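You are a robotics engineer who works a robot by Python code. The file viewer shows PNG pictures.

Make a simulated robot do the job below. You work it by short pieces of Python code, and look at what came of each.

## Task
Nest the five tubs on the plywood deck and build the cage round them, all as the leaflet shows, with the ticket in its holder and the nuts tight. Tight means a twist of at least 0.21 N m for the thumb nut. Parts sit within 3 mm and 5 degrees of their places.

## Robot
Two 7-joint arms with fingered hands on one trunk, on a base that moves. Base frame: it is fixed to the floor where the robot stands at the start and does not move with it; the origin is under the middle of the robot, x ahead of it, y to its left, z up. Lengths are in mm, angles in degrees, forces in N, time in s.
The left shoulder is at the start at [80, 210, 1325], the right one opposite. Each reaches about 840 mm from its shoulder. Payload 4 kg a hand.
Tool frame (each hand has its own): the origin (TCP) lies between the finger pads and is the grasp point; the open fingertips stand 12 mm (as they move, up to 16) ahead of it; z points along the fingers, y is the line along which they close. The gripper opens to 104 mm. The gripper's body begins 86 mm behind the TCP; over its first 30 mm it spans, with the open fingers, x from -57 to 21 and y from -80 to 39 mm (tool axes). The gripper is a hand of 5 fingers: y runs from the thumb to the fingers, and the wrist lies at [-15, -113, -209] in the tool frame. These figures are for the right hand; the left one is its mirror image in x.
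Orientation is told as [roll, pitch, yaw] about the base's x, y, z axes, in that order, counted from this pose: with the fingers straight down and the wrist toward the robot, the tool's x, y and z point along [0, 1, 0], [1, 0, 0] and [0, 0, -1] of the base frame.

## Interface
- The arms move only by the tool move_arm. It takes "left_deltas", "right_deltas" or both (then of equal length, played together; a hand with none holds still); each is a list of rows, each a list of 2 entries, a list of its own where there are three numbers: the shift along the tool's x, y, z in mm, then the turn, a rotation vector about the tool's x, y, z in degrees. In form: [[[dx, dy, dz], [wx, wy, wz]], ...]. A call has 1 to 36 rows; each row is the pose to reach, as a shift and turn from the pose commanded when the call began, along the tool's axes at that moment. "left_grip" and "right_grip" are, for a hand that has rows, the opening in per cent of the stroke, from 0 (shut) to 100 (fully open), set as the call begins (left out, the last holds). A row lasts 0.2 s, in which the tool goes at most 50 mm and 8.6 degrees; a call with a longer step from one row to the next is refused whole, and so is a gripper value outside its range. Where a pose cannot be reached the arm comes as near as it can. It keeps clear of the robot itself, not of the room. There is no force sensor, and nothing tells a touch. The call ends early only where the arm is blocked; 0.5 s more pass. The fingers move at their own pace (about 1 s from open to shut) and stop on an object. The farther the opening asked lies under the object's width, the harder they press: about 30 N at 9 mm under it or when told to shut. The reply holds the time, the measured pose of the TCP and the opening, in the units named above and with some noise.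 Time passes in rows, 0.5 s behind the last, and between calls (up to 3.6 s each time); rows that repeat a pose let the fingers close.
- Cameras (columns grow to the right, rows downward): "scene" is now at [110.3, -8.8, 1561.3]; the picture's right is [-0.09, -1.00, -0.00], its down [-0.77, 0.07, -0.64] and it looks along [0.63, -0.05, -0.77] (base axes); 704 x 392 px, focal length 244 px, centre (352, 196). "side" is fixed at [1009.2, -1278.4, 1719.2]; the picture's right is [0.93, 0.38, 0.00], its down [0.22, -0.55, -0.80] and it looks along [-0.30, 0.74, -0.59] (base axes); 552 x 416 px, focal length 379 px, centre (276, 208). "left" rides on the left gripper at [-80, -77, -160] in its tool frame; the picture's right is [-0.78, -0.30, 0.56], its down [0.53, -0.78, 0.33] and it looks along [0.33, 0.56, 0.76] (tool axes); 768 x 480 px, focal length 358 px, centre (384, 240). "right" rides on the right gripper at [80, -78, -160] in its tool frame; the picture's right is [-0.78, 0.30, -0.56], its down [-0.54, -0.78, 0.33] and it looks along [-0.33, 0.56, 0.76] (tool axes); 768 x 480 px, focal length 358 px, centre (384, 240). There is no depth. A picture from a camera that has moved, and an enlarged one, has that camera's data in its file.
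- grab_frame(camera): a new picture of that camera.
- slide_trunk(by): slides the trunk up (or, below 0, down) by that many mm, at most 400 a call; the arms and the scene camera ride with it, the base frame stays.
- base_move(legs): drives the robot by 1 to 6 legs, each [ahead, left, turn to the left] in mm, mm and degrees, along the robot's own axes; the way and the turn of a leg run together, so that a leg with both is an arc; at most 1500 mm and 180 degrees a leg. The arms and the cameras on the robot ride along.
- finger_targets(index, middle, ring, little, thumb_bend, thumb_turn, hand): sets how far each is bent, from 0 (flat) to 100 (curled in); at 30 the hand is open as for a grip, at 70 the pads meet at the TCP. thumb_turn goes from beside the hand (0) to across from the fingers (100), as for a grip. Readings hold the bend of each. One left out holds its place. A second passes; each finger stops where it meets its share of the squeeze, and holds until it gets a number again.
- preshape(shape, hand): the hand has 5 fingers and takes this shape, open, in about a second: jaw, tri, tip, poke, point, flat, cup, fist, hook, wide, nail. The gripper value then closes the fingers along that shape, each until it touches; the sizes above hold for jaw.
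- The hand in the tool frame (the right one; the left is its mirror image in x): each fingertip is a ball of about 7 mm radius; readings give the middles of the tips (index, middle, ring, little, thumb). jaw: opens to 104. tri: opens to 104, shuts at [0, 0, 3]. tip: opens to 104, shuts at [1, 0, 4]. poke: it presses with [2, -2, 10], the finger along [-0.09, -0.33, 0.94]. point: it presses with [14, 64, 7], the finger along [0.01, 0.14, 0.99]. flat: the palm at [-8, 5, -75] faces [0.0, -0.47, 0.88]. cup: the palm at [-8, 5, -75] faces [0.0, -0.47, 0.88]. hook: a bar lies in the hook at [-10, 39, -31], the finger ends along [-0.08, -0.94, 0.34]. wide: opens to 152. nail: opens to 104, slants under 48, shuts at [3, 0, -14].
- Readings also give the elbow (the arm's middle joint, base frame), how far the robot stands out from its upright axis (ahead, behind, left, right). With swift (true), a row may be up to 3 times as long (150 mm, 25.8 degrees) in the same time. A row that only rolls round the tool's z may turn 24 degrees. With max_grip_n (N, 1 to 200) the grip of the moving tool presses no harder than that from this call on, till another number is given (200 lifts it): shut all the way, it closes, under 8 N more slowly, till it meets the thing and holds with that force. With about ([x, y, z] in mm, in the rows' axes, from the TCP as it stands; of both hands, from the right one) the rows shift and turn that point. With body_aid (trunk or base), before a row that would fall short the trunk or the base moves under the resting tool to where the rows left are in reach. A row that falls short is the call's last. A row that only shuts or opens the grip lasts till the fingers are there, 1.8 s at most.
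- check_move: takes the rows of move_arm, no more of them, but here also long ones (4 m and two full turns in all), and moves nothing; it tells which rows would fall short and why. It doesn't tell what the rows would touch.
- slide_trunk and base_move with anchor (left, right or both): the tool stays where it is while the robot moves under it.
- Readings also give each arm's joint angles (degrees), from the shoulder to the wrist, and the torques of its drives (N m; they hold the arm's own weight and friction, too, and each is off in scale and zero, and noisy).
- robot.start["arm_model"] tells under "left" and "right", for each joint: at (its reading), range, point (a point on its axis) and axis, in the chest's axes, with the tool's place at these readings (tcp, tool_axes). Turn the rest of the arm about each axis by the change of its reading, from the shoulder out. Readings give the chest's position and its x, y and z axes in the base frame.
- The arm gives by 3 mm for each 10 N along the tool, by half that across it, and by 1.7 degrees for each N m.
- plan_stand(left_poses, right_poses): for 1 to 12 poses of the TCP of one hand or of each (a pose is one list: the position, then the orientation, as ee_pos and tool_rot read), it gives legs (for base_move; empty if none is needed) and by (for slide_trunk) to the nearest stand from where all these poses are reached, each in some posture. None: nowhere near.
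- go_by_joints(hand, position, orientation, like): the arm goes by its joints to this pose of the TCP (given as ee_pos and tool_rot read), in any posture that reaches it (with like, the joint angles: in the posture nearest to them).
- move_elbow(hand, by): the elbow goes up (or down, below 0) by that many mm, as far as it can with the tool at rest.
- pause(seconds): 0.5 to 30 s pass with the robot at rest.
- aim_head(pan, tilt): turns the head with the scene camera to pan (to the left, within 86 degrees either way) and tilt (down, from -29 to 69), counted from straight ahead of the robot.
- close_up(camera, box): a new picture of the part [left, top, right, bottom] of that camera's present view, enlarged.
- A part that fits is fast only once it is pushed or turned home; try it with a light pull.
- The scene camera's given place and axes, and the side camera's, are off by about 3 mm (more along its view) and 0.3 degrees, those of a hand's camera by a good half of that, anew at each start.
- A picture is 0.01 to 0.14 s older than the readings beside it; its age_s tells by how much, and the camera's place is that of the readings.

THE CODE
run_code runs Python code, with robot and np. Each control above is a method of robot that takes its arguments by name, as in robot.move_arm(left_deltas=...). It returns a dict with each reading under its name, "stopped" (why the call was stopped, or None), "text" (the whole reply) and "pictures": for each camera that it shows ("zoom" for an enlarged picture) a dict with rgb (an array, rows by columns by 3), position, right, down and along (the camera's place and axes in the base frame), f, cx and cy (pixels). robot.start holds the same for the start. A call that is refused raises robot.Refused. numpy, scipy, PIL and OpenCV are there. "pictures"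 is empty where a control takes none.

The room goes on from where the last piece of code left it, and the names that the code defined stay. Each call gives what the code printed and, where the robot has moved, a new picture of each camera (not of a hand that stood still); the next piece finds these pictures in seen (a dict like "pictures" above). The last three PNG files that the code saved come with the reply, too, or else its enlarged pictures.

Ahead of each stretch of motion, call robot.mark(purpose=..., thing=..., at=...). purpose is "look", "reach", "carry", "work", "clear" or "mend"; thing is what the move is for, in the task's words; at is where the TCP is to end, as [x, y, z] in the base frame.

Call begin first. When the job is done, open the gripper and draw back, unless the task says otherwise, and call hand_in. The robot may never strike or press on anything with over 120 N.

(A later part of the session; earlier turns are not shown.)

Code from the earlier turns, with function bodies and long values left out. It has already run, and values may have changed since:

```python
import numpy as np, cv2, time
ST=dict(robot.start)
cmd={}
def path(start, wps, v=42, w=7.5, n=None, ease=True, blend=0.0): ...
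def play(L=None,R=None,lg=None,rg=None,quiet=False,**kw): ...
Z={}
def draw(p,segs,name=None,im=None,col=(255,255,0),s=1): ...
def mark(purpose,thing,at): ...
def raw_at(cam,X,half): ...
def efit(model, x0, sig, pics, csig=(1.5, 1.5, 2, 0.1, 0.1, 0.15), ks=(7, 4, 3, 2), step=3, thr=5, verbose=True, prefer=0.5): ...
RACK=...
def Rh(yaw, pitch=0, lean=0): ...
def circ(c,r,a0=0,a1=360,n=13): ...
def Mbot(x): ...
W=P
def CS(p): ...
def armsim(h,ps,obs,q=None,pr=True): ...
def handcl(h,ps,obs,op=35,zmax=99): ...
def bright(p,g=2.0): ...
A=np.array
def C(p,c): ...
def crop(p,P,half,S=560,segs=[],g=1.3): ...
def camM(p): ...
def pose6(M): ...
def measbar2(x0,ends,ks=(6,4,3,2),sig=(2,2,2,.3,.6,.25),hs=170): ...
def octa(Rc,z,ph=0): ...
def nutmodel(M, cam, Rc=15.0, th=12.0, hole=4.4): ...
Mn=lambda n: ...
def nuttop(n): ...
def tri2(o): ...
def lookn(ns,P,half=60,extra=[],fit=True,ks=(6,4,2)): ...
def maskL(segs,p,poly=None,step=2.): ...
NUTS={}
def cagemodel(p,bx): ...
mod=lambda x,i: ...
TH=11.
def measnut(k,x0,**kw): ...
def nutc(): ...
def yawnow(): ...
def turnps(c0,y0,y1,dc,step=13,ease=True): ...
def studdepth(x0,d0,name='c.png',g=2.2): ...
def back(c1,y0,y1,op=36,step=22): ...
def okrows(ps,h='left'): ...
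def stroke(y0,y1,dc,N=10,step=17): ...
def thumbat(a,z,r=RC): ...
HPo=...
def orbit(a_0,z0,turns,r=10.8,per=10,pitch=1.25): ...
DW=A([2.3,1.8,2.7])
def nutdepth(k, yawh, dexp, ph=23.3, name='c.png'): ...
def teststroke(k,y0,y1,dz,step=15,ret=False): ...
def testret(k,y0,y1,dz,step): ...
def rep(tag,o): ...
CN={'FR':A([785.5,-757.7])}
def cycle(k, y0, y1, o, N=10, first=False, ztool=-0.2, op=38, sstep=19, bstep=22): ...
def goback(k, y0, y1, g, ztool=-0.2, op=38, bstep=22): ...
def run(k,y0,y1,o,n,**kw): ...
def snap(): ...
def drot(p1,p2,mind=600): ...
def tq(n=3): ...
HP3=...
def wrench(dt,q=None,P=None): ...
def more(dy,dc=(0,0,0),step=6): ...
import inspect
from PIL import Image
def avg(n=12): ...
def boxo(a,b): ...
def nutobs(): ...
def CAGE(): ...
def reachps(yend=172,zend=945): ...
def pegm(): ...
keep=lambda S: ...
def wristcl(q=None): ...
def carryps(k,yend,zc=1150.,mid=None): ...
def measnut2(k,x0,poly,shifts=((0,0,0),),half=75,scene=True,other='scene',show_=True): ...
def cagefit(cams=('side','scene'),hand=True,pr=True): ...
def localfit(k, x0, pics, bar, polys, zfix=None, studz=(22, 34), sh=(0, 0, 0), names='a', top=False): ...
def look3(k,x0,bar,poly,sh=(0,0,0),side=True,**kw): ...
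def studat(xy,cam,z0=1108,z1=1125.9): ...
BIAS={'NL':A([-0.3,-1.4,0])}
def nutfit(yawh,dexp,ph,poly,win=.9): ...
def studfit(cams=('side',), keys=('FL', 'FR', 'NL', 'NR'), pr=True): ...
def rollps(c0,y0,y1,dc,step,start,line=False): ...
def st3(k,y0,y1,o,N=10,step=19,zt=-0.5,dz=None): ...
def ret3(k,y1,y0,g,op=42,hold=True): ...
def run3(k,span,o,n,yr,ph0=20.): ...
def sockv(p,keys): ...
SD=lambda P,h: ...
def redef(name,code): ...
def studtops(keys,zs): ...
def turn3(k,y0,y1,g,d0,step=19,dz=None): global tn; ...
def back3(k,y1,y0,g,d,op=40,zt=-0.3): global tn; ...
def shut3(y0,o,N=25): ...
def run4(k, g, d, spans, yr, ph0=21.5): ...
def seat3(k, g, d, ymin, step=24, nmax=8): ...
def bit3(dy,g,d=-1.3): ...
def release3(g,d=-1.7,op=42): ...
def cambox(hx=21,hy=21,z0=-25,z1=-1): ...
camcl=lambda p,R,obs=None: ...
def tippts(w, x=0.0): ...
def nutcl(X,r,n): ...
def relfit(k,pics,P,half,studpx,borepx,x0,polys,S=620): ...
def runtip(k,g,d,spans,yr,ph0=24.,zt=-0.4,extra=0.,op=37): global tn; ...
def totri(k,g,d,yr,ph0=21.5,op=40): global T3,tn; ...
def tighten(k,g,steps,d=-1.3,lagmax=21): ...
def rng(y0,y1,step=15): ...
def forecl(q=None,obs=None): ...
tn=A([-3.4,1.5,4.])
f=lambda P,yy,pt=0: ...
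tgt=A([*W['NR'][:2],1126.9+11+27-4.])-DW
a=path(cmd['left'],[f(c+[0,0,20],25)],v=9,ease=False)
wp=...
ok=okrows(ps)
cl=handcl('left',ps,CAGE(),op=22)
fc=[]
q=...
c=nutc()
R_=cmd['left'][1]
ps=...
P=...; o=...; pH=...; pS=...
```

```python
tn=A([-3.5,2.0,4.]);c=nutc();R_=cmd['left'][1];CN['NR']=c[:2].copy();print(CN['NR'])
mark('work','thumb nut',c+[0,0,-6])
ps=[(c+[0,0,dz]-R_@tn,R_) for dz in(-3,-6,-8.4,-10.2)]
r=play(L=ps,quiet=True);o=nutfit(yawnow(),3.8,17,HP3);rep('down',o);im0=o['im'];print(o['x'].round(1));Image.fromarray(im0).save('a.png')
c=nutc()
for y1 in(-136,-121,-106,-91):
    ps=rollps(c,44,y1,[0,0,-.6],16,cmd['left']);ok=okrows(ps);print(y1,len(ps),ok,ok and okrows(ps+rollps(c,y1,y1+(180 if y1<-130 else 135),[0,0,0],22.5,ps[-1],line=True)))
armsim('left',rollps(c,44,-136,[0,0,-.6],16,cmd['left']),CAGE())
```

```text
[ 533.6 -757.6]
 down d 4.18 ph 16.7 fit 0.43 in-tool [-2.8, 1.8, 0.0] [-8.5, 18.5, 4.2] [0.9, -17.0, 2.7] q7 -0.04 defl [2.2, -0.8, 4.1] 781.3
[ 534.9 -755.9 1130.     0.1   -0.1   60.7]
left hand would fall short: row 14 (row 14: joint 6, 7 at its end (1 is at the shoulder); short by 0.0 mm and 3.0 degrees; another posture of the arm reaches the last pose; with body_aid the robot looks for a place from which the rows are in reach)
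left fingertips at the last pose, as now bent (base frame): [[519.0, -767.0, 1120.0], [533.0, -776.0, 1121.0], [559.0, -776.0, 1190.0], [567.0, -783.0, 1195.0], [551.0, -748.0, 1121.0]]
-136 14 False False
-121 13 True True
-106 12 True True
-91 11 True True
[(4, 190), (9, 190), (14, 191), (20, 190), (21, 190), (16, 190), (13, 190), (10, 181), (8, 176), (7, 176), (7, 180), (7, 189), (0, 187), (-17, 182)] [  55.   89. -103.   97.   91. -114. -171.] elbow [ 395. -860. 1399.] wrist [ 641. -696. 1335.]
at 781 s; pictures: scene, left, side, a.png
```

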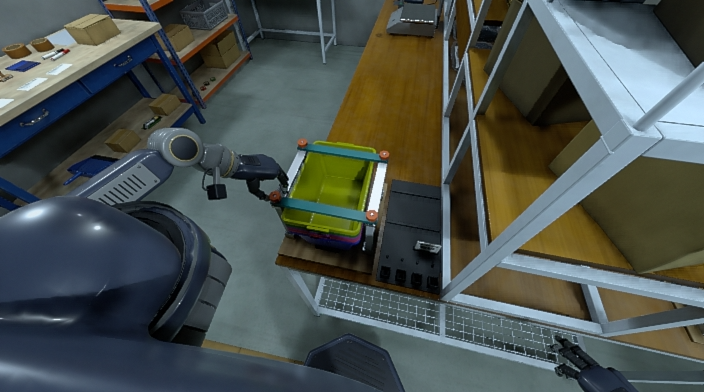

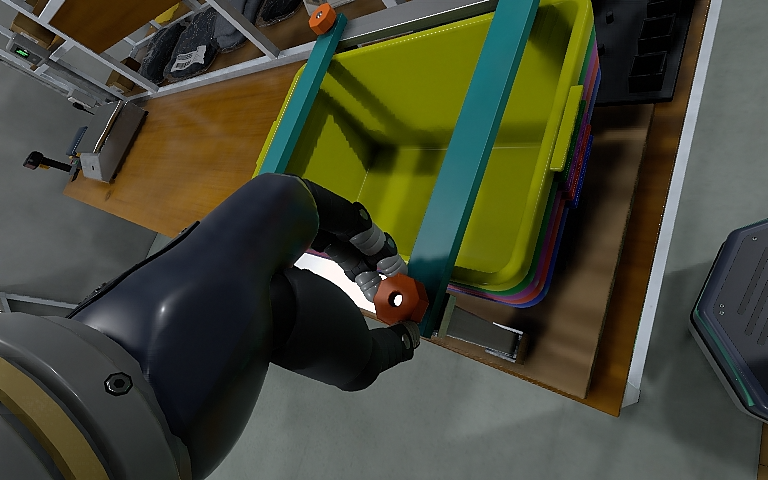

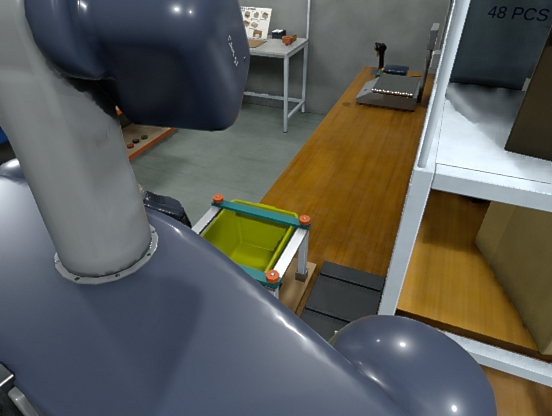

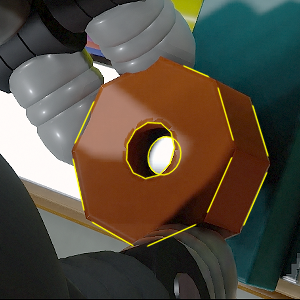

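```python
tn=A([-3.0,1.8,4.]);c=nutc();CN['NR']=c[:2].copy();ps=rollps(c,44,-114,[0,0,-.55],15,cmd['left'])
if okrows(ps):
    t0=ST['time'];r=play(L=ps,quiet=True);g=nutfit(-114,3.4,16.7,HP3);rep('grip',g);print(len(ps),ST['time']-t0,ST['left_joint angles'],g['x'].round(1));Image.fromarray(g['im']).save('a.png')
    c=nutc()
    for y0 in(16,61):
        b=rollps(c,-114,y0,[0,0,0],22.5,cmd['left'],line=True);s=rollps(c,y0,y0-(180 if y0>50 else 135),[0,0,0],19,b[-1]);print(y0,okrows(b+s))
    q=A(ST['left_joint angles'])
    for p_ in b[::2]+[b[-1]]: q=armsim('left',[p_],RACK,q=q,pr=False);print(q.round())
```

```text
grip d 3.46 ph 17.6 fit 0.47 in-tool [-2.8, 1.0, -0.2] [-6.9, 18.6, 3.4] [-0.3, -16.6, 3.6] q7 -0.06 defl [0.5, -0.0, 4.8] 784.2
12 2.900000000000091 [54.9, 98.1, -110.4, 88.6, 109.7, -105.1, -163.8] [ 534.9 -756.8 1130.     0.    -0.1  -96.4]
16 True
61 True
[  57.   94. -107.   84.  111. -107. -156.]
[  68.   88. -101.   80.  120. -101. -126.]
[ 84.  83. -96.  89. 121. -85. -93.]
[100.  82. -97. 105. 110. -60. -55.]
[ 105.   91. -106.  119.   88.  -38.   -8.]
[ 105.   91. -106.  119.   88.  -38.   -8.]
at 784 s; pictures: scene, left, side, a.png
```

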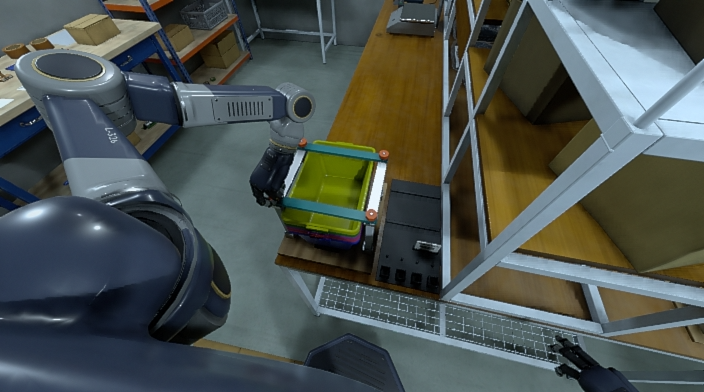

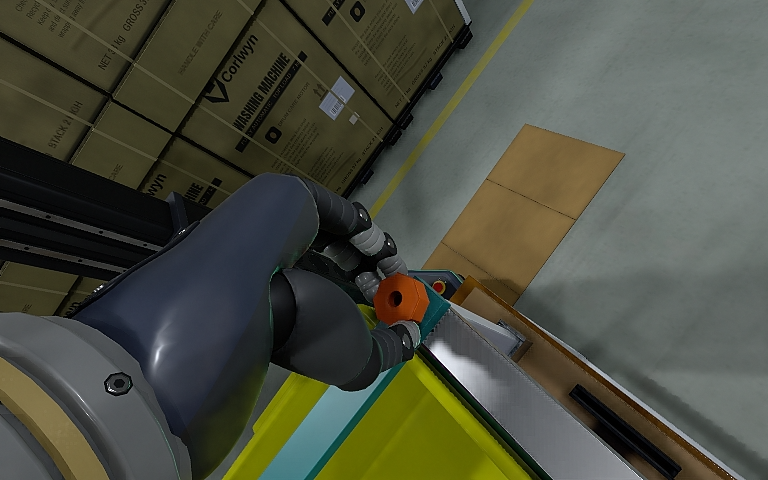

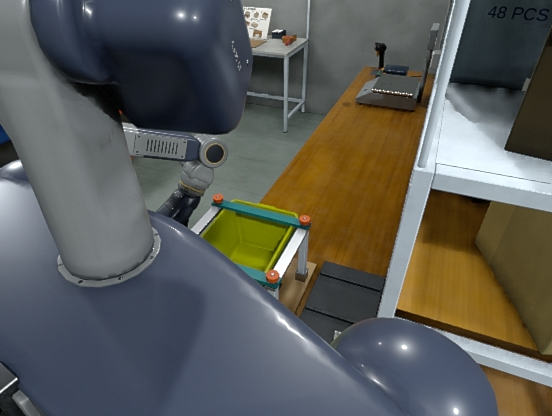

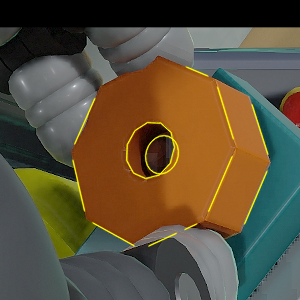

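```python
T3=A([-2.7,0.5,4.]);g['t']=A([g['t'][0],g['t'][1],-6.0]);BIAS['NR']=A([0,0,0.])
redef('run4',inspect.getsource(run4).replace("ims.append(o['im']);d=(o['d']+d)/2","ims.append(o['im'])\n        if o['d']>d+.55: print('no advance');g=o;break\n        d=(o['d']+d)/2;BIAS[k]=BIAS[k]+.4*cmd['left'][1]@A([o['t'][0]-T3[0],o['t'][1]-T3[1],0])"))
g,dn=run4('NR',g,3.45,[179,179],60);print(ST['left_joint angles'],BIAS['NR'],g['x'].round(1))
```

```text
open d 3.47 ph 21.0 fit 0.32 in-tool [-1.8, 0.7, -0.3] [-8.6, 27.9, 4.3] [-0.2, -29.1, 2.3] q7 -0.05 defl [0.4, -1.0, 2.0] 788.1
 shut d 3.53 ph 21.3 fit 0.22 in-tool [-2.6, 0.5, -0.4] [-8.5, 18.3, 3.8] [-0.1, -19.4, 3.3] q7 -0.03 defl [0.1, -0.9, 0.9] 789.6
 grip d 2.86 ph 15.7 fit 0.44 in-tool [-2.9, 0.8, -0.2] [-10.3, 18.5, 3.9] [0.9, -17.0, 2.0] q7 0.04 defl [1.7, -0.6, 0.1] 792.1
 open d 2.98 ph 21.7 fit 0.29 in-tool [-3.7, 1.5, -0.6] [-9.3, 27.9, 3.9] [0.3, -29.4, 3.5] q7 0.03 defl [0.4, -1.2, 0.6] 796.0
 shut d 2.80 ph 21.6 fit 0.38 in-tool [-3.5, 1.2, -0.9] [-7.9, 18.6, 4.8] [0.2, -18.1, 1.9] q7 -0.02 defl [0.3, -0.9, 0.8] 797.3
 grip d 2.03 ph 18.3 fit 0.35 in-tool [-4.3, 1.0, -0.3] [-8.8, 17.9, 4.2] [0.2, -18.1, 1.9] q7 0.01 defl [1.3, -1.2, 0.9] 800.5
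d now 2.29 yaw -121.7
[54.7, 97.6, -109.4, 91.6, 105.3, -106.2, -168.3] [0.3 0.3 0. ] [ 536.  -756.3 1128.3   -0.1   -0.3 -103.4]
at 801 s; pictures: scene, left, side, a.png
```

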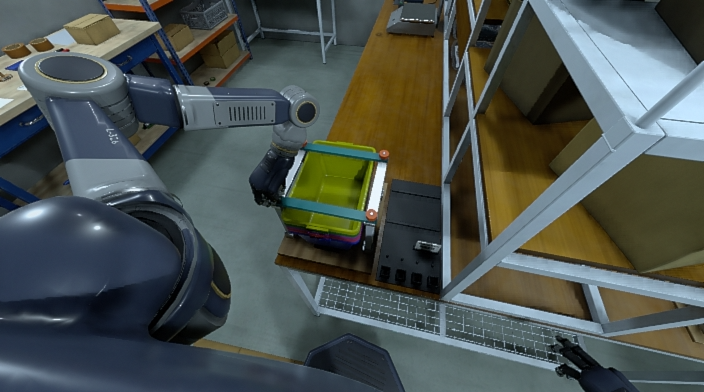

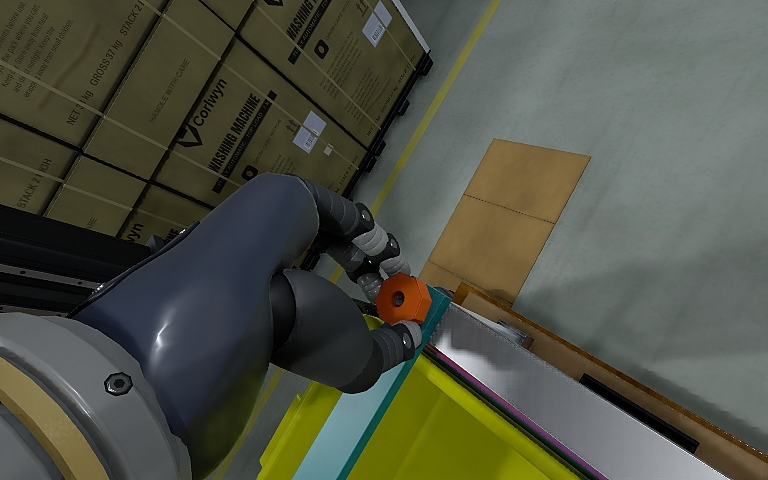

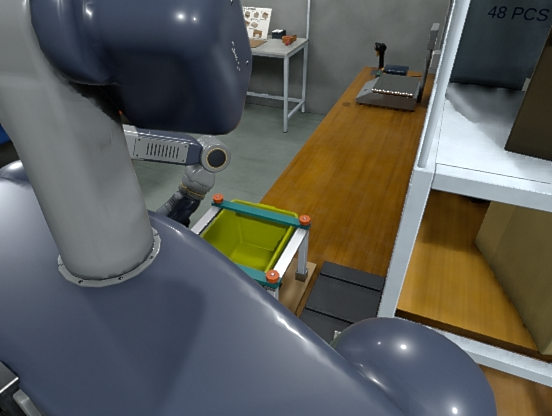

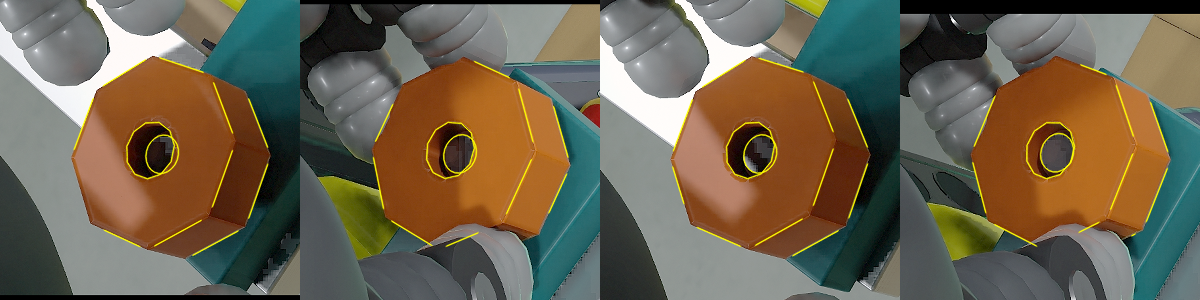

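```python
g,dn=run4('NR',g,dn,[173,176,176,176],58);print(ST['left_joint angles'],BIAS['NR'],g['x'].round(1))
```

```text
open d 2.23 ph 21.4 fit 0.14 in-tool [-2.9, -0.4, 0.4] [-9.3, 27.5, 3.8] [0.7, -29.0, 2.9] q7 -0.09 defl [0.2, 0.1, 2.2] 804.1
 shut d 2.37 ph 21.5 fit 0.15 in-tool [-2.8, -0.4, -0.5] [-9.5, 18.3, 2.9] [-0.1, -18.6, 2.5] q7 -0.08 defl [1.8, -0.2, 1.2] 805.4
 grip d 1.68 ph 16.2 fit 0.20 in-tool [-3.3, 0.2, -0.6] [-10.3, 16.4, 3.4] [0.9, -17.9, 2.1] q7 0.02 defl [2.1, -1.8, 0.9] 808.1
 open d 1.76 ph 21.7 fit 0.19 in-tool [-2.3, 1.3, -0.1] [-8.8, 27.7, 4.1] [0.0, -28.5, 2.8] q7 -0.07 defl [1.0, -0.6, 0.2] 811.8
 shut d 1.74 ph 21.6 fit 0.36 in-tool [-2.9, 1.5, -0.7] [-10.1, 19.8, 4.1] [0.4, -18.1, 1.3] q7 -0.02 defl [-0.0, -1.1, 0.7] 813.5
 grip d 0.76 ph 19.6 fit 0.43 in-tool [-2.8, 1.3, -0.4] [-9.0, 19.2, 4.7] [0.0, -18.1, 2.1] q7 0.04 defl [0.7, -2.4, -0.7] 816.4
 open d 0.72 ph 21.1 fit 0.34 in-tool [-1.9, -1.1, -0.4] [-8.6, 28.0, 3.3] [0.0, -28.9, 3.1] q7 -0.11 defl [1.7, -2.5, 0.6] 820.1
 shut d 0.86 ph 20.0 fit 0.47 in-tool [-3.5, 0.3, -0.5] [-8.9, 17.4, 3.9] [-0.3, -18.3, 1.8] q7 0.0 defl [-0.1, -1.8, -1.4] 821.8
 grip d 0.19 ph 20.1 fit 0.19 in-tool [-3.6, 0.5, -0.4] [-8.9, 17.4, 3.9] [-0.3, -18.3, 1.8] q7 -0.04 defl [0.5, -1.5, 0.6] 824.9
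 open d 0.27 ph 19.5 fit 0.27 in-tool [-2.0, 0.9, -0.1] [-9.0, 27.8, 4.8] [-0.2, -28.8, 3.4] q7 -0.09 defl [1.2, -0.9, 0.4] 828.8
 shut d 0.17 ph 19.4 fit 0.35 in-tool [-3.1, 1.8, -0.6] [-8.7, 20.4, 3.3] [0.4, -17.1, 2.2] q7 -0.09 defl [0.8, -0.7, 0.3] 830.5
 grip d -0.39 ph 16.5 fit 0.46 in-tool [-3.3, 1.6, -0.4] [-8.9, 19.4, 3.7] [1.2, -16.9, 1.7] q7 0.04 defl [0.5, -2.7, 0.5] 833.6
d now -0.33 yaw -114.5
[55.5, 96.6, -109.1, 89.5, 107.5, -105.9, -163.8] [-0.6  0.2  0. ] [ 536.  -757.1 1126.4   -0.2   -0.2  -98. ]
at 834 s; pictures: scene, left, side, a.png
```

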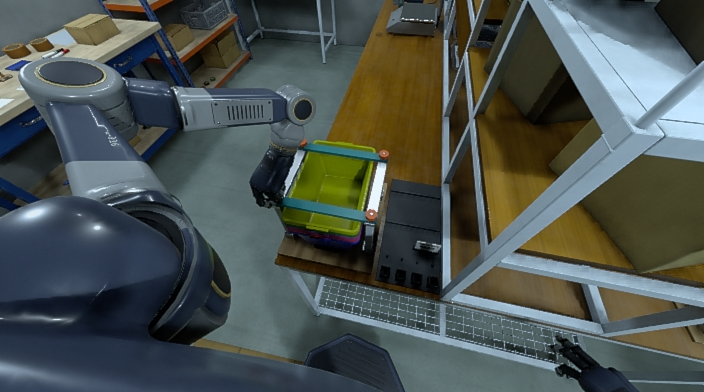

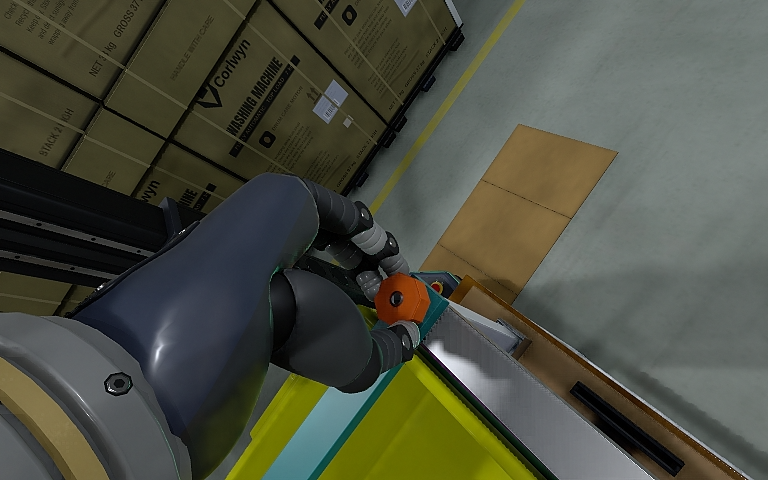

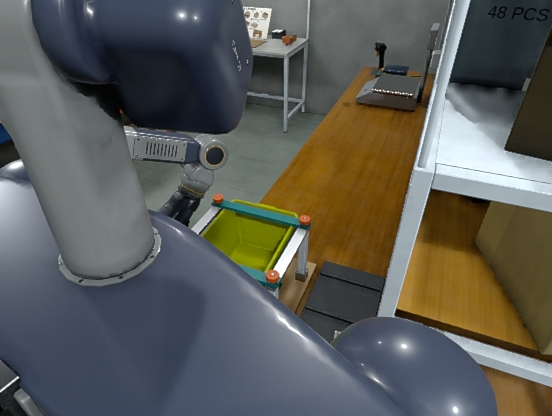

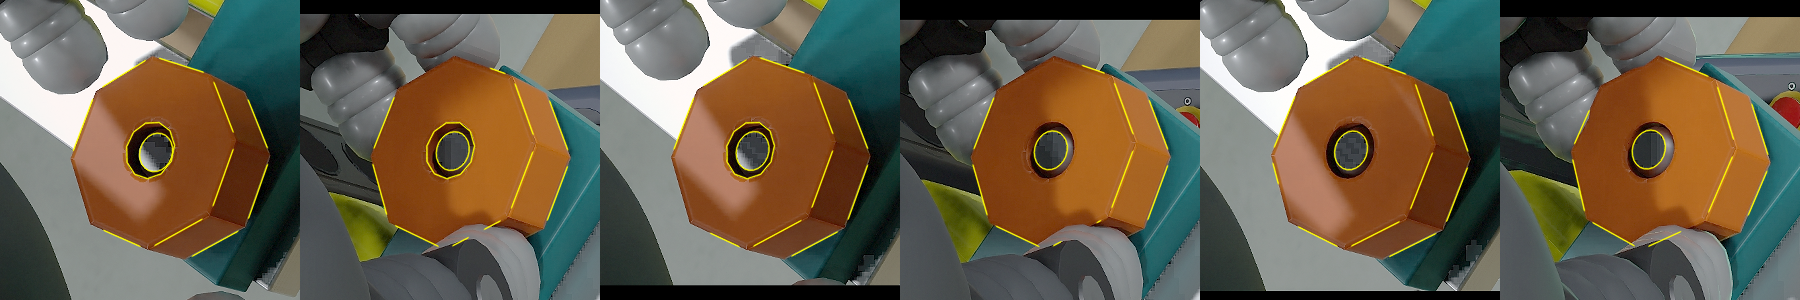

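```python
g,dn=run4('NR',g,dn,[176],58)
if g is not None and g['sc']<.9 and abs(g['t'][0]+3)<2.5:
    T3=A([-0.9,0.5,4.]);y1=yawnow();y0=y1+g['ph']-21.5+180;o=back3('NR',y1,y0,g,dn)
    if o is not None and abs(o['t'][0]-T3[0])<2.5 and abs(o['t'][1])<3:
        mark('work','thumb nut',cmd['left'][0]);g=shut3(y0,o);tn=A([g['t'][0],g['t'][1],4.]);phs=g['ph'];print(ST['left_fingertips'],y0)
        g=tighten('NR',g,[41,33,24,16,16])
```

```text
open d -0.47 ph 21.0 fit 0.27 in-tool [-3.2, 1.2, -0.3] [-8.7, 27.3, 3.7] [0.2, -30.1, 2.0] q7 -0.06 defl [0.2, -1.9, -0.4] 837.2
 shut d -0.45 ph 20.8 fit 0.44 in-tool [-3.5, 0.8, -0.7] [-8.8, 19.2, 3.9] [-0.7, -18.0, 4.1] q7 -0.03 defl [-0.3, -1.7, -0.7] 839.5
 grip d -1.07 ph 18.2 fit 0.42 in-tool [-4.3, 1.3, -0.1] [-8.8, 19.2, 3.9] [0.2, -17.5, 2.7] q7 0.05 defl [1.2, -1.9, 1.4] 842.6
d now -1.01 yaw -115.5
 open d -0.99 ph 21.5 fit 0.31 in-tool [-2.6, 2.1, 0.7] [-8.7, 27.6, 3.8] [-0.6, -29.8, 3.4] q7 -0.03 defl [0.8, -1.0, 1.5] 846.5
 shut d -0.97 ph 21.4 fit 0.33 in-tool [-2.3, 1.1, 0.2] [-8.9, 18.7, 3.6] [-0.5, -17.8, 3.3] q7 -0.07 defl [0.6, -0.1, 0.7] 847.8
[[-8.9, 18.7, 3.6], [8.5, 15.6, 4.0], [26.4, -6.8, -57.3], [35.8, -7.5, -64.0], [-0.5, -17.8, 3.3]] 61.276147174658206
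 y20 d -1.20 ph 19.3 fit 0.30 in-tool [-2.0, 0.6, 0.0] [-9.7, 18.3, 4.4] [-0.5, -17.8, 3.3] q7 -0.02 defl [1.9, -0.2, 1.1] 850.1
   nut turned 43.1 of 41, lag -2.1, wrist lag -0.1 [9.6, 14.4, 2.9] [-0.61, 10.14, 3.57, 1.84, 0.61, 0.32, -0.02]
 y-13 d -1.32 ph 26.4 fit 0.45 in-tool [-3.2, 1.6, -0.3] [-8.3, 19.2, 3.3] [-2.2, -17.3, 2.5] q7 -0.07 defl [0.9, -0.8, 1.2] 851.4
   nut turned 25.9 of 33, lag 5.0, wrist lag 0.2 [9.9, 14.2, 2.5] [-0.64, 10.97, 3.54, 1.53, 0.61, -0.6, -0.07]
 y-37 d -1.28 ph 32.9 fit 0.50 in-tool [-3.0, 1.8, -0.2] [-8.3, 19.2, 3.3] [-4.1, -17.3, 1.7] q7 -0.09 defl [0.1, -0.6, 0.1] 852.4
   nut turned 17.4 of 24, lag 11.5, wrist lag 0.4 [10.4, 13.5, 3.1] [-0.02, 12.33, 3.26, 1.56, 0.35, -0.75, -0.09]
at 852 s; pictures: scene, left, side, a.png
```

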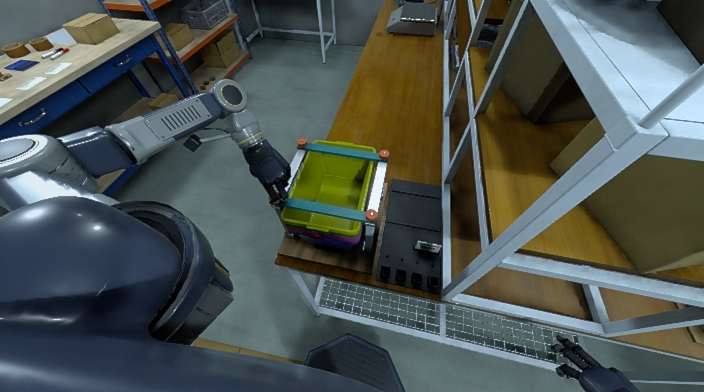

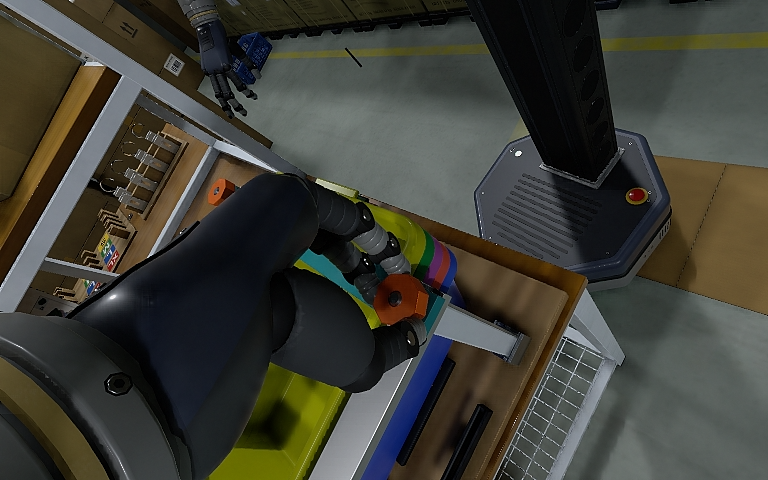

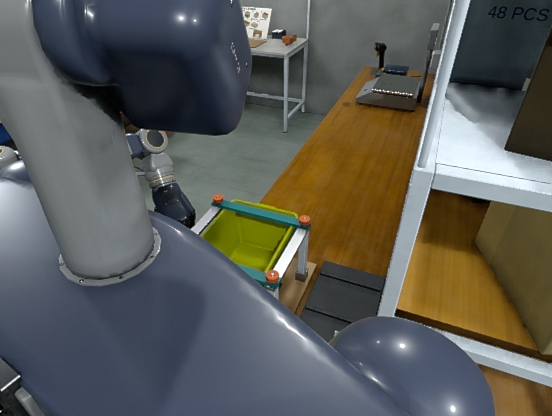

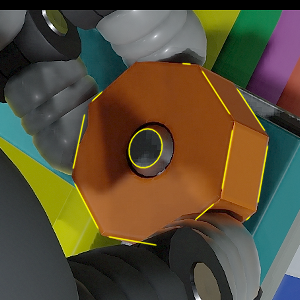

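```python
Z['holder2']=C(raw_at('left',[530,-680,915],90),'left')
g=tighten('NR',g,[13,13,13,12]);print(ST['left_joint angles'],ST['left_fingertips'])
```

```text
y-50 d -1.36 ph 34.5 fit 0.46 in-tool [-3.1, 1.9, -0.1] [-8.3, 19.2, 3.3] [-3.3, -17.0, 1.6] q7 -0.13 defl [0.1, -0.7, 0.2] 853.1
   nut turned 11.4 of 13, lag 13.1, wrist lag 0.3 [10.8, 14.4, 2.7] [-0.29, 12.31, 3.29, 0.9, 0.38, -1.1, -0.13]
 y-63 d -1.36 ph 36.5 fit 0.54 in-tool [-2.5, 1.8, -0.2] [-8.3, 19.2, 3.3] [-3.3, -17.0, 1.6] q7 -0.16 defl [1.5, -0.4, 0.6] 854.0
   nut turned 11.0 of 13, lag 15.1, wrist lag 0.4 [10.6, 13.2, 3.2] [-0.66, 12.24, 2.49, 1.08, 0.24, -1.59, -0.16]
 y-76 d -1.44 ph 39.2 fit 0.45 in-tool [-3.0, 2.2, -0.0] [-8.3, 19.2, 3.3] [-3.3, -17.0, 1.6] q7 -0.19 defl [1.5, -0.3, 0.7] 854.9
   nut turned 10.4 of 13, lag 17.7, wrist lag 0.8 [10.6, 13.2, 3.2] [-0.21, 12.25, 2.8, 0.61, 0.02, -1.76, -0.19]
[63.5, 89.5, -102.4, 81.1, 116.6, -104.5, -137.6] [[-8.3, 19.2, 3.3], [10.6, 13.2, 3.2], [25.0, -3.9, -65.6], [36.7, -5.9, -69.8], [-3.3, -17.0, 1.6]]
at 855 s; pictures: scene, left, side, a.png
```

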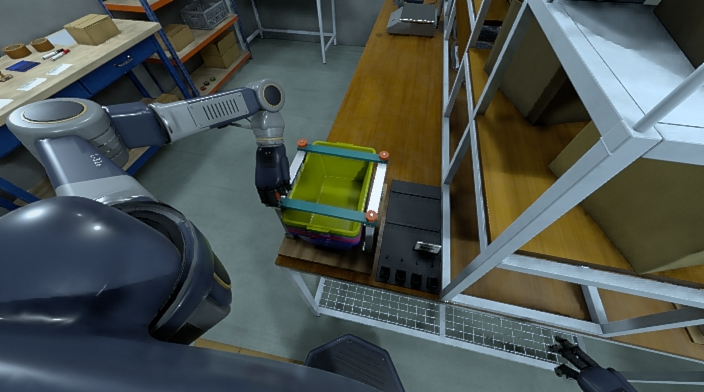

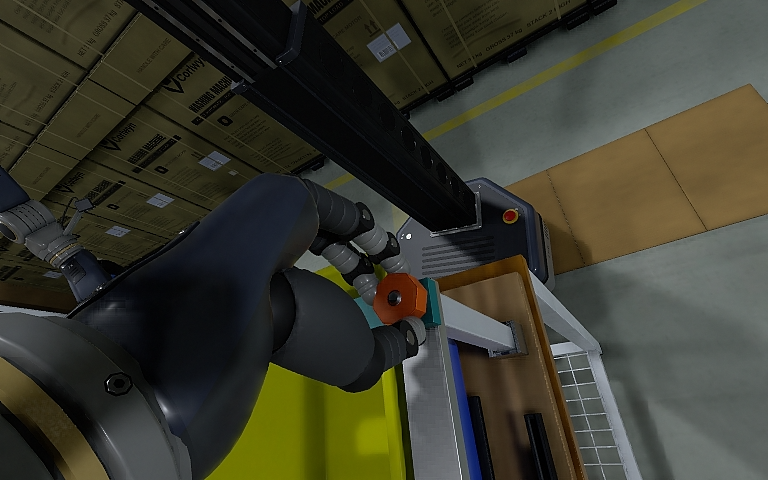

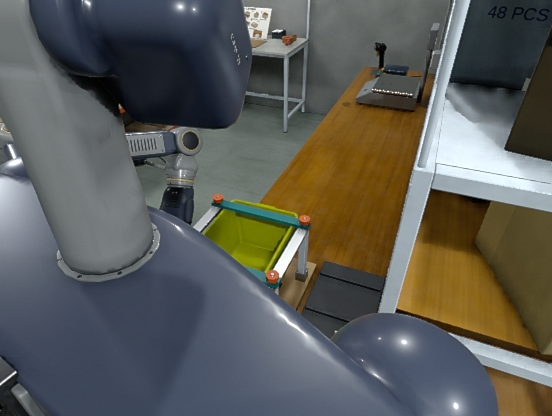

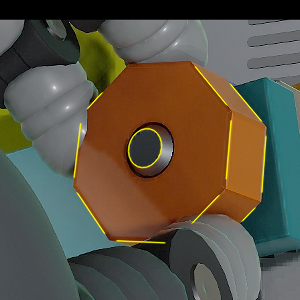

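```python
g=tighten('NR',g,[10])
if ST['left_joint torques'][6]>-.3 and abs(g['t'][0]-tn[0])<3 and (g['ph']-phs+12)%45-12<26: g=tighten('NR',g,[9])
print(ST['left_joint angles'],ST['left_fingertips'])
```

```text
y-86 d -1.40 ph 43.5 fit 0.35 in-tool [-5.1, -4.8, -0.3] [-8.3, 12.9, 3.3] [10.4, 5.1, -6.0] q7 0.05 defl [2.6, -6.6, 0.3] 855.9
   nut turned 5.6 of 10, lag 22.1, wrist lag -0.3 [8.7, 9.8, 3.1] [0.58, 15.26, 3.94, -1.92, -1.57, -0.07, 0.05]
 y-95 d -1.44 ph 7.4 fit 0.32 in-tool [-6.8, -5.9, 1.2] [-9.2, 11.3, 5.3] [9.2, 6.1, -4.9] q7 -0.05 defl [3.3, -8.8, 2.2] 856.8
   nut turned 0.1 of 9, lag 31.0, wrist lag 0.2 [10.2, 9.7, 3.7] [0.45, 15.97, 4.39, -2.26, -2.49, 1.45, -0.05]
[59.3, 90.6, -105.4, 83.8, 111.3, -106.8, -150.7] [[-9.2, 11.3, 5.3], [10.2, 9.7, 3.7], [25.0, -3.9, -65.6], [36.7, -5.9, -69.8], [9.2, 6.1, -4.9]]
at 857 s; pictures: scene, left, side, a.png
```

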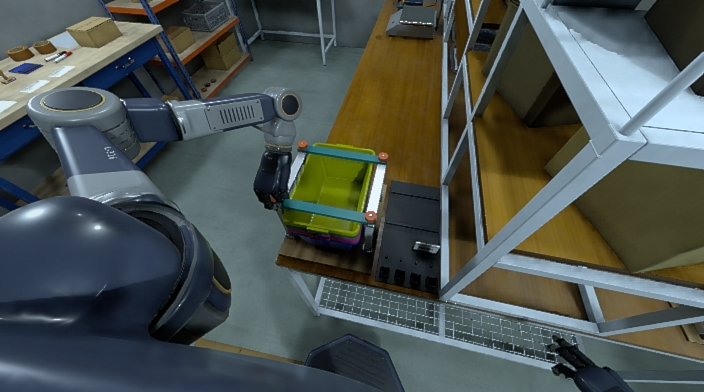

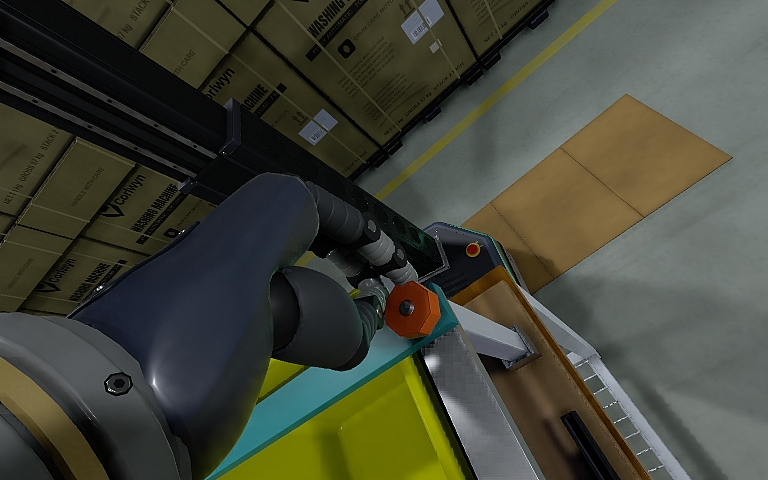

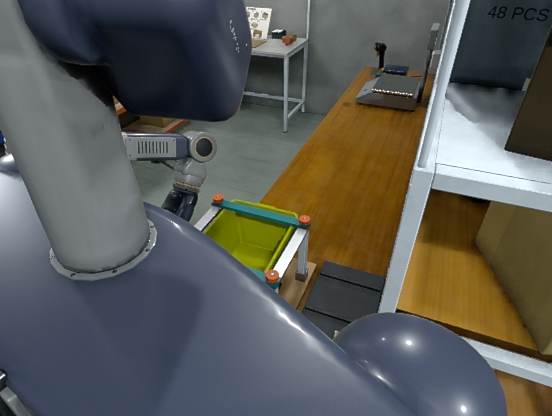

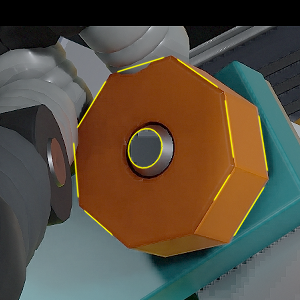

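```python
p0,Ra=cmd['left'];mark('mend','thumb nut',p0+[6,-16,18])
r=play(L=[(p0+[3.5,-9,1],Ra),(p0+[6,-15,2],Ra),(p0+[6,-16,10],Ra),(p0+[6,-16,19],Ra)]);print(ST['left_fingertips'],ST['robot x, y, heading'],ST['chest position'])
r=play(L=[cmd['left']],lg=41,quiet=True);print(ST['left_fingertips'])
Image.fromarray(studfit(keys=('NL','FL','FR'))).save('b.png')
p=SD([790,-560,930],60);L=sockv(p,['FL']);print('FL socket',efit(lambda x,i:[S+[x[0],x[1],0] for S in L],[0,0],[3,3],[p],csig=(.001,)*6,ks=(6,3,2),step=1)[0])
pH=C(raw_at('left',W['NR'],45),'left');draw(bright(pH,1.5),[circ(W['NR'],2.85,0,360,16)],'a.png',s=1.3)
```

```text
left pos [541.9, -772.2, 1141.2] rot [0.0, 0.0, -94.9] w 0.2 | cmd [ 541.5 -772.5 1141.3] [  0.    0.  -94.7] q [60.2, 96.5, -107.2, 88.6, 116.3, -104.4, -149.2] elbow [367.5, -890.3, 1442.4]
[[-3.6, -8.7, -2.0], [9.0, 10.1, 5.9], [25.0, -3.9, -65.6], [36.7, -5.9, -69.8], [7.6, 6.2, -3.6]] [800.4, -1183.3, 80.2] [816.3, -1170.1, 1402.7]
[[-9.1, 28.3, 3.7], [9.1, 28.7, 3.7], [25.5, -6.2, -54.1], [36.4, -7.5, -61.6], [1.1, -28.6, 3.3]]
bar ends {'NL': [-0.0, -1.2], 'FL': [-0.8, -1.1], 'FR': [-0.2, -0.5]}
n [139] of [157] med px 0.19 cam [[-0.0, 0.0, 0.0, -0.0, -0.0, 0.0]]
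FL socket [ 0.2 -0.5]
at 859 s; pictures: scene, left, side, b.png, a.png
```

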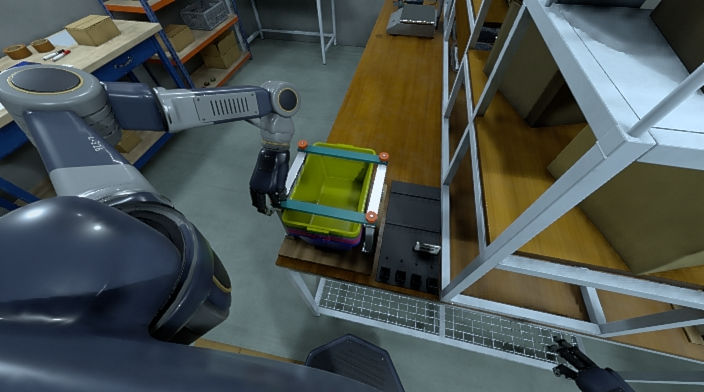

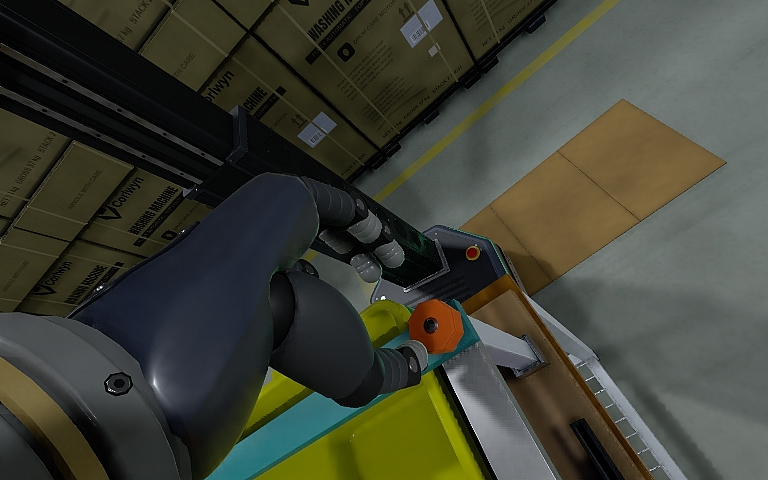

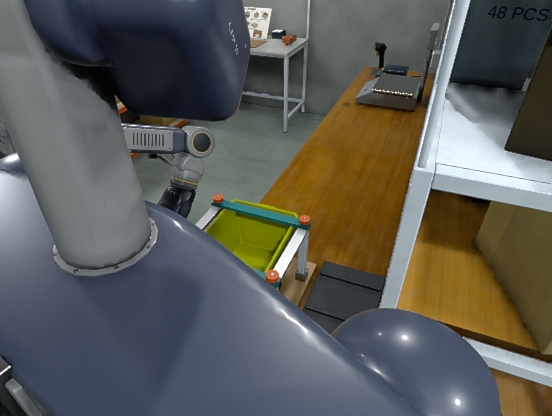

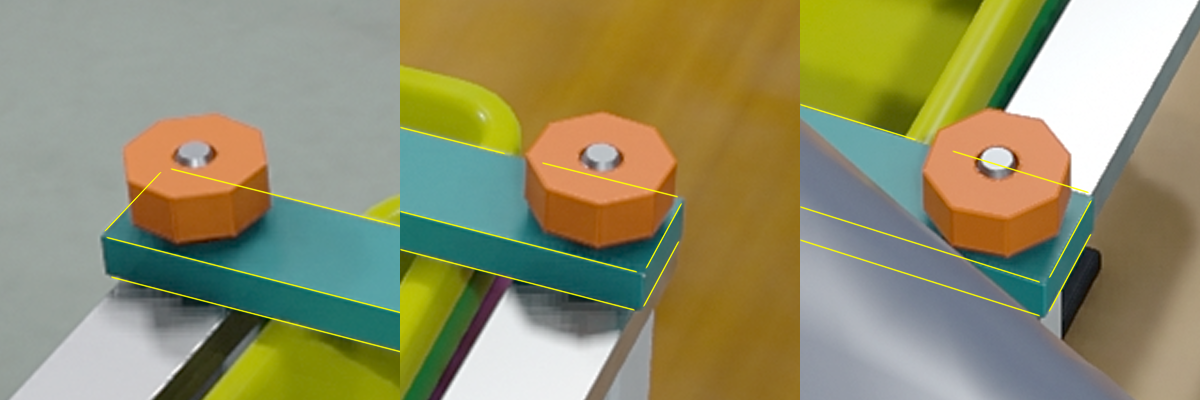

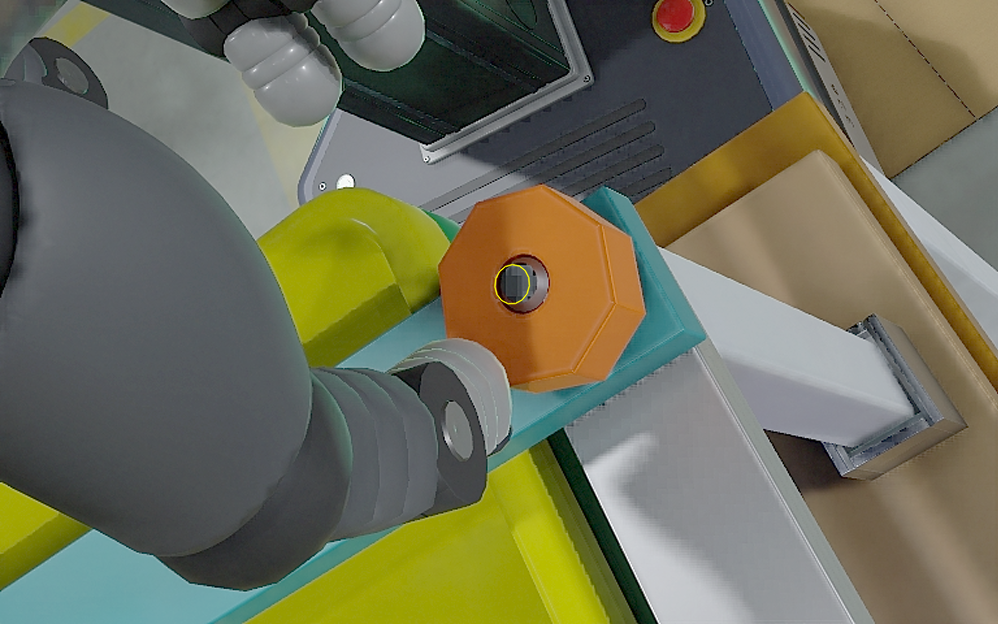

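```python
tn=A([0.7,0.6,4.]);y0=-63.8;Rb=Rh(y0,0)
# nut in commanded coordinates, from the last sound grip at this yaw
cN=A([533.6,-757.6,0])+A([.6,0.,0]);print(CN['NR'],BIAS['NR'])
zc=1141.3-19+(-1.4-0.)*1-4;cN[2]=zc;pe=cN-Rb@tn;print(pe,cmd['left'][0])
p0=cmd['left'][0];ps=[(p0+(A([pe[0],pe[1],p0[2]])-p0)*s+[0,0,dz],Rh(-94.7+(y0+94.7)*s2,0)) for s,s2,dz in((.35,.25,0),(.75,.5,-1),(1,.75,-5))]+[(pe+[0,0,6],Rb),(pe,Rb)]
mark('mend','thumb nut',pe)
if okrows(ps):
    r=play(L=ps,quiet=True);o=nutfit(y0,-1.4,21.5,HPo);rep('open',o);Image.fromarray(o['im']).save('a.png')
```

```text
[ 533.1 -757.4] [-0.3  0.4  0. ]
[ 533.3 -757.4 1120.9] [ 541.5 -772.5 1141.3]
 open d -1.10 ph 21.5 fit 0.23 in-tool [0.6, 0.0, -2.0] [-9.1, 28.3, 3.7] [1.1, -28.6, 3.3] q7 -0.08 defl [1.2, -1.2, -0.6] 860.6
at 861 s; pictures: scene, left, side, a.png
```

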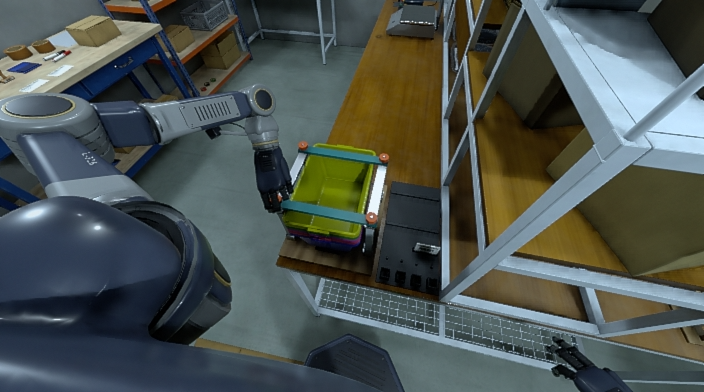

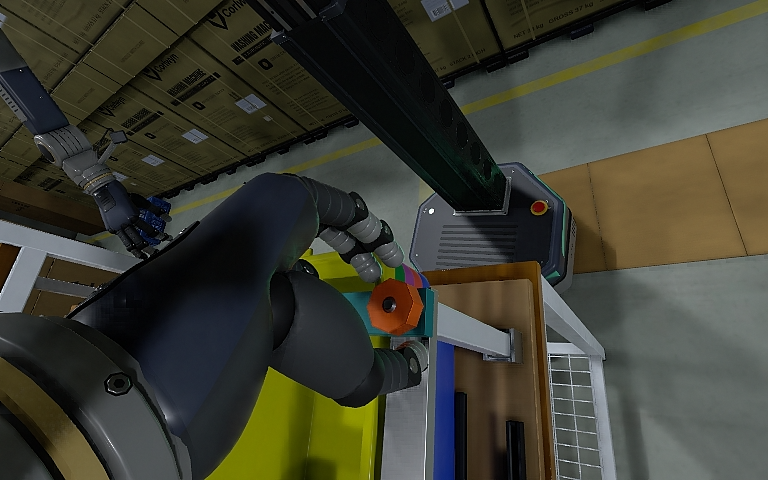

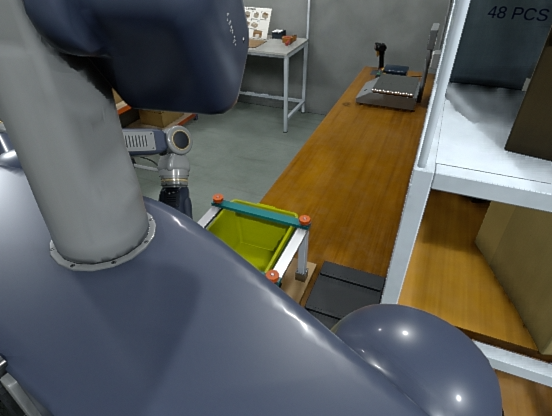

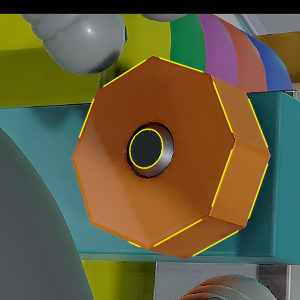

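```python
mark('work','thumb nut',cmd['left'][0]);g=shut3(y0,o);tn=A([.7,g['t'][1],4.]);phs=g['ph'];q70=ST['left_joint torques'][6];print(ST['left_fingertips'],ST['left_joint torques']);CN['NR']=nutc()[:2]
for dy in(16,8,6,6):
    g=tighten('NR',g,[dy]);lag=(g['ph']-phs+12)%45-12;th=ST['left_fingertips'][4]
    if ST['left_joint torques'][6]-q70<-.25 or lag>24 or th[1]>-13 or th[0]-g['t'][0]>-1 and lag>16 or abs(g['t'][0]-.7)>3: break
print(ST['left_fingertips'])
```

```text
shut d -1.24 ph 21.7 fit 0.29 in-tool [0.9, 0.1, -1.9] [-9.0, 15.6, 4.0] [-0.1, -19.7, 2.1] q7 -0.04 defl [0.8, -1.1, -0.3] 863.2
[[-9.0, 15.6, 4.0], [9.1, 16.7, 2.7], [25.4, -6.1, -64.3], [36.7, -6.0, -69.9], [-0.1, -19.7, 2.1]] [-1.28, 11.59, 3.44, 1.14, 0.86, -0.42, -0.04]
 y-80 d -1.48 ph 37.5 fit 0.50 in-tool [-0.5, 0.2, -1.8] [-7.5, 16.9, 4.2] [-4.8, -18.7, 2.3] q7 -0.11 defl [1.1, -1.2, 0.7] 864.1
   nut turned 0.2 of 16, lag 15.8, wrist lag 0.1 [9.9, 15.5, 2.2] [-1.32, 12.29, 3.68, 0.39, 0.43, -0.8, -0.11]
 y-88 d -1.32 ph 0.2 fit 0.47 in-tool [-0.2, 0.5, -1.4] [-7.5, 16.9, 4.2] [-6.1, -17.5, 1.9] q7 -0.19 defl [0.8, -1.1, 0.7] 864.8
   nut turned 0.3 of 8, lag 23.5, wrist lag 0.5 [9.9, 15.5, 2.2] [-0.89, 12.56, 3.08, 0.13, -0.02, -0.56, -0.19]
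 y-94 d -1.32 ph 6.1 fit 0.54 in-tool [0.6, 0.4, -1.9] [-7.5, 16.9, 4.2] [-6.1, -17.5, 1.9] q7 -0.32 defl [-0.7, -0.5, 0.4] 865.5
   nut turned 0.1 of 6, lag 29.4, wrist lag 0.7 [8.7, 16.0, 3.4] [-1.25, 12.39, 3.4, 0.6, 0.23, -0.6, -0.32]
[[-7.5, 16.9, 4.2], [8.7, 16.0, 3.4], [24.8, -4.3, -66.6], [37.2, -6.0, -70.9], [-6.1, -17.5, 1.9]]
at 866 s; pictures: scene, left, side, a.png
```

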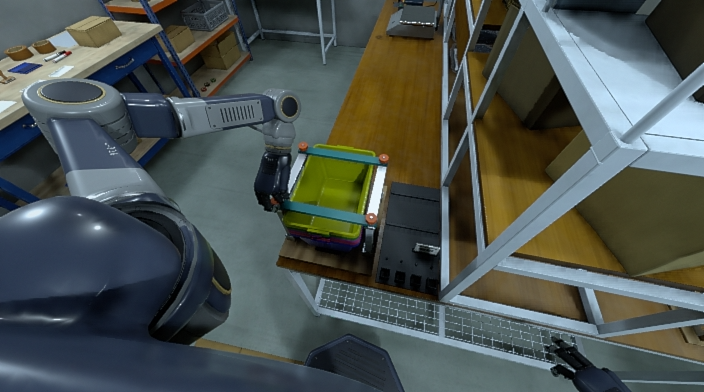

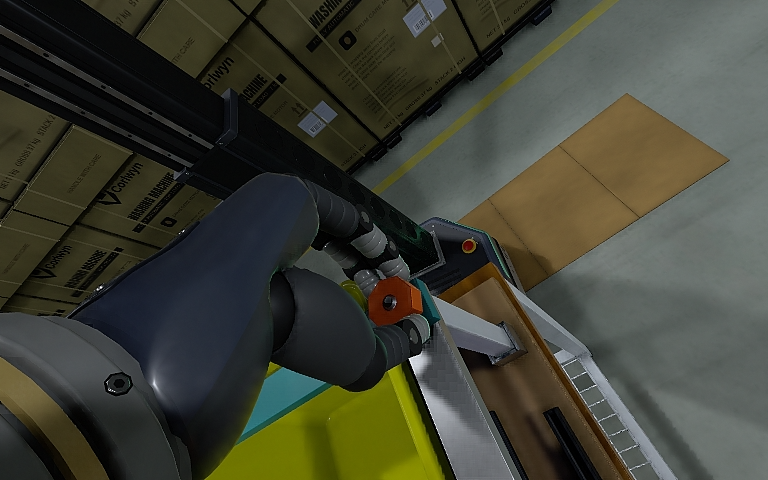

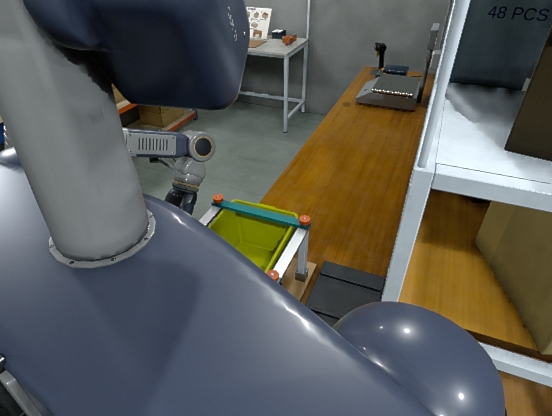

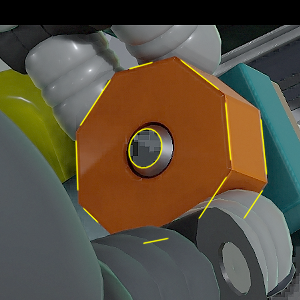

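```python
o=release3(g);NUTS['NR']=1125.5
Z['holder3']=C(raw_at('left',[530,-700,915],90),'left')
p=CS(raw_at('scene',[965,-715,925],50));Z['tickS']=p;draw(bright(p,1.5),[A([[930,-715.7,949.8],[1000,-713.5,949.8]])],'b.png',s=1.6)
ims=[crop(Z[k],A([528,-655,915.]),62,S=620,g=1.8)[1] for k in('holder1','lean1','holder2')];Image.fromarray(np.hstack(ims)).save('c.png')
```

```text
torques [-1.2 12.4  3.4  0.6  0.2 -0.6 -0.3] [-0.4 12.5  3.   0.7  0.3 -0.9  0. ] rot [ -0.2   0.  -93.1] [0.0, -0.1, -93.7]
F [ 1.1  1.4 -0.6] Mz -0.310 +- 0.069 res [ 0.3  0.1  0.2  0.8 -0.2  0.1  0.1]
(array([-0. ,  0. ,  0.6, -0.9, -0.2, -0.6]), 407) -> 0.37 Nm
 open d -1.12 ph 6.6 fit 0.12 in-tool [-0.3, 0.7, -1.8] [-8.7, 28.9, 4.0] [-1.6, -30.0, 2.7] q7 0.0 defl [-0.2, -0.3, 0.4] 867.0
abs angle held 2.3 open 2.8
at 867 s; pictures: scene, left, side, a.png, b.png, c.png
```

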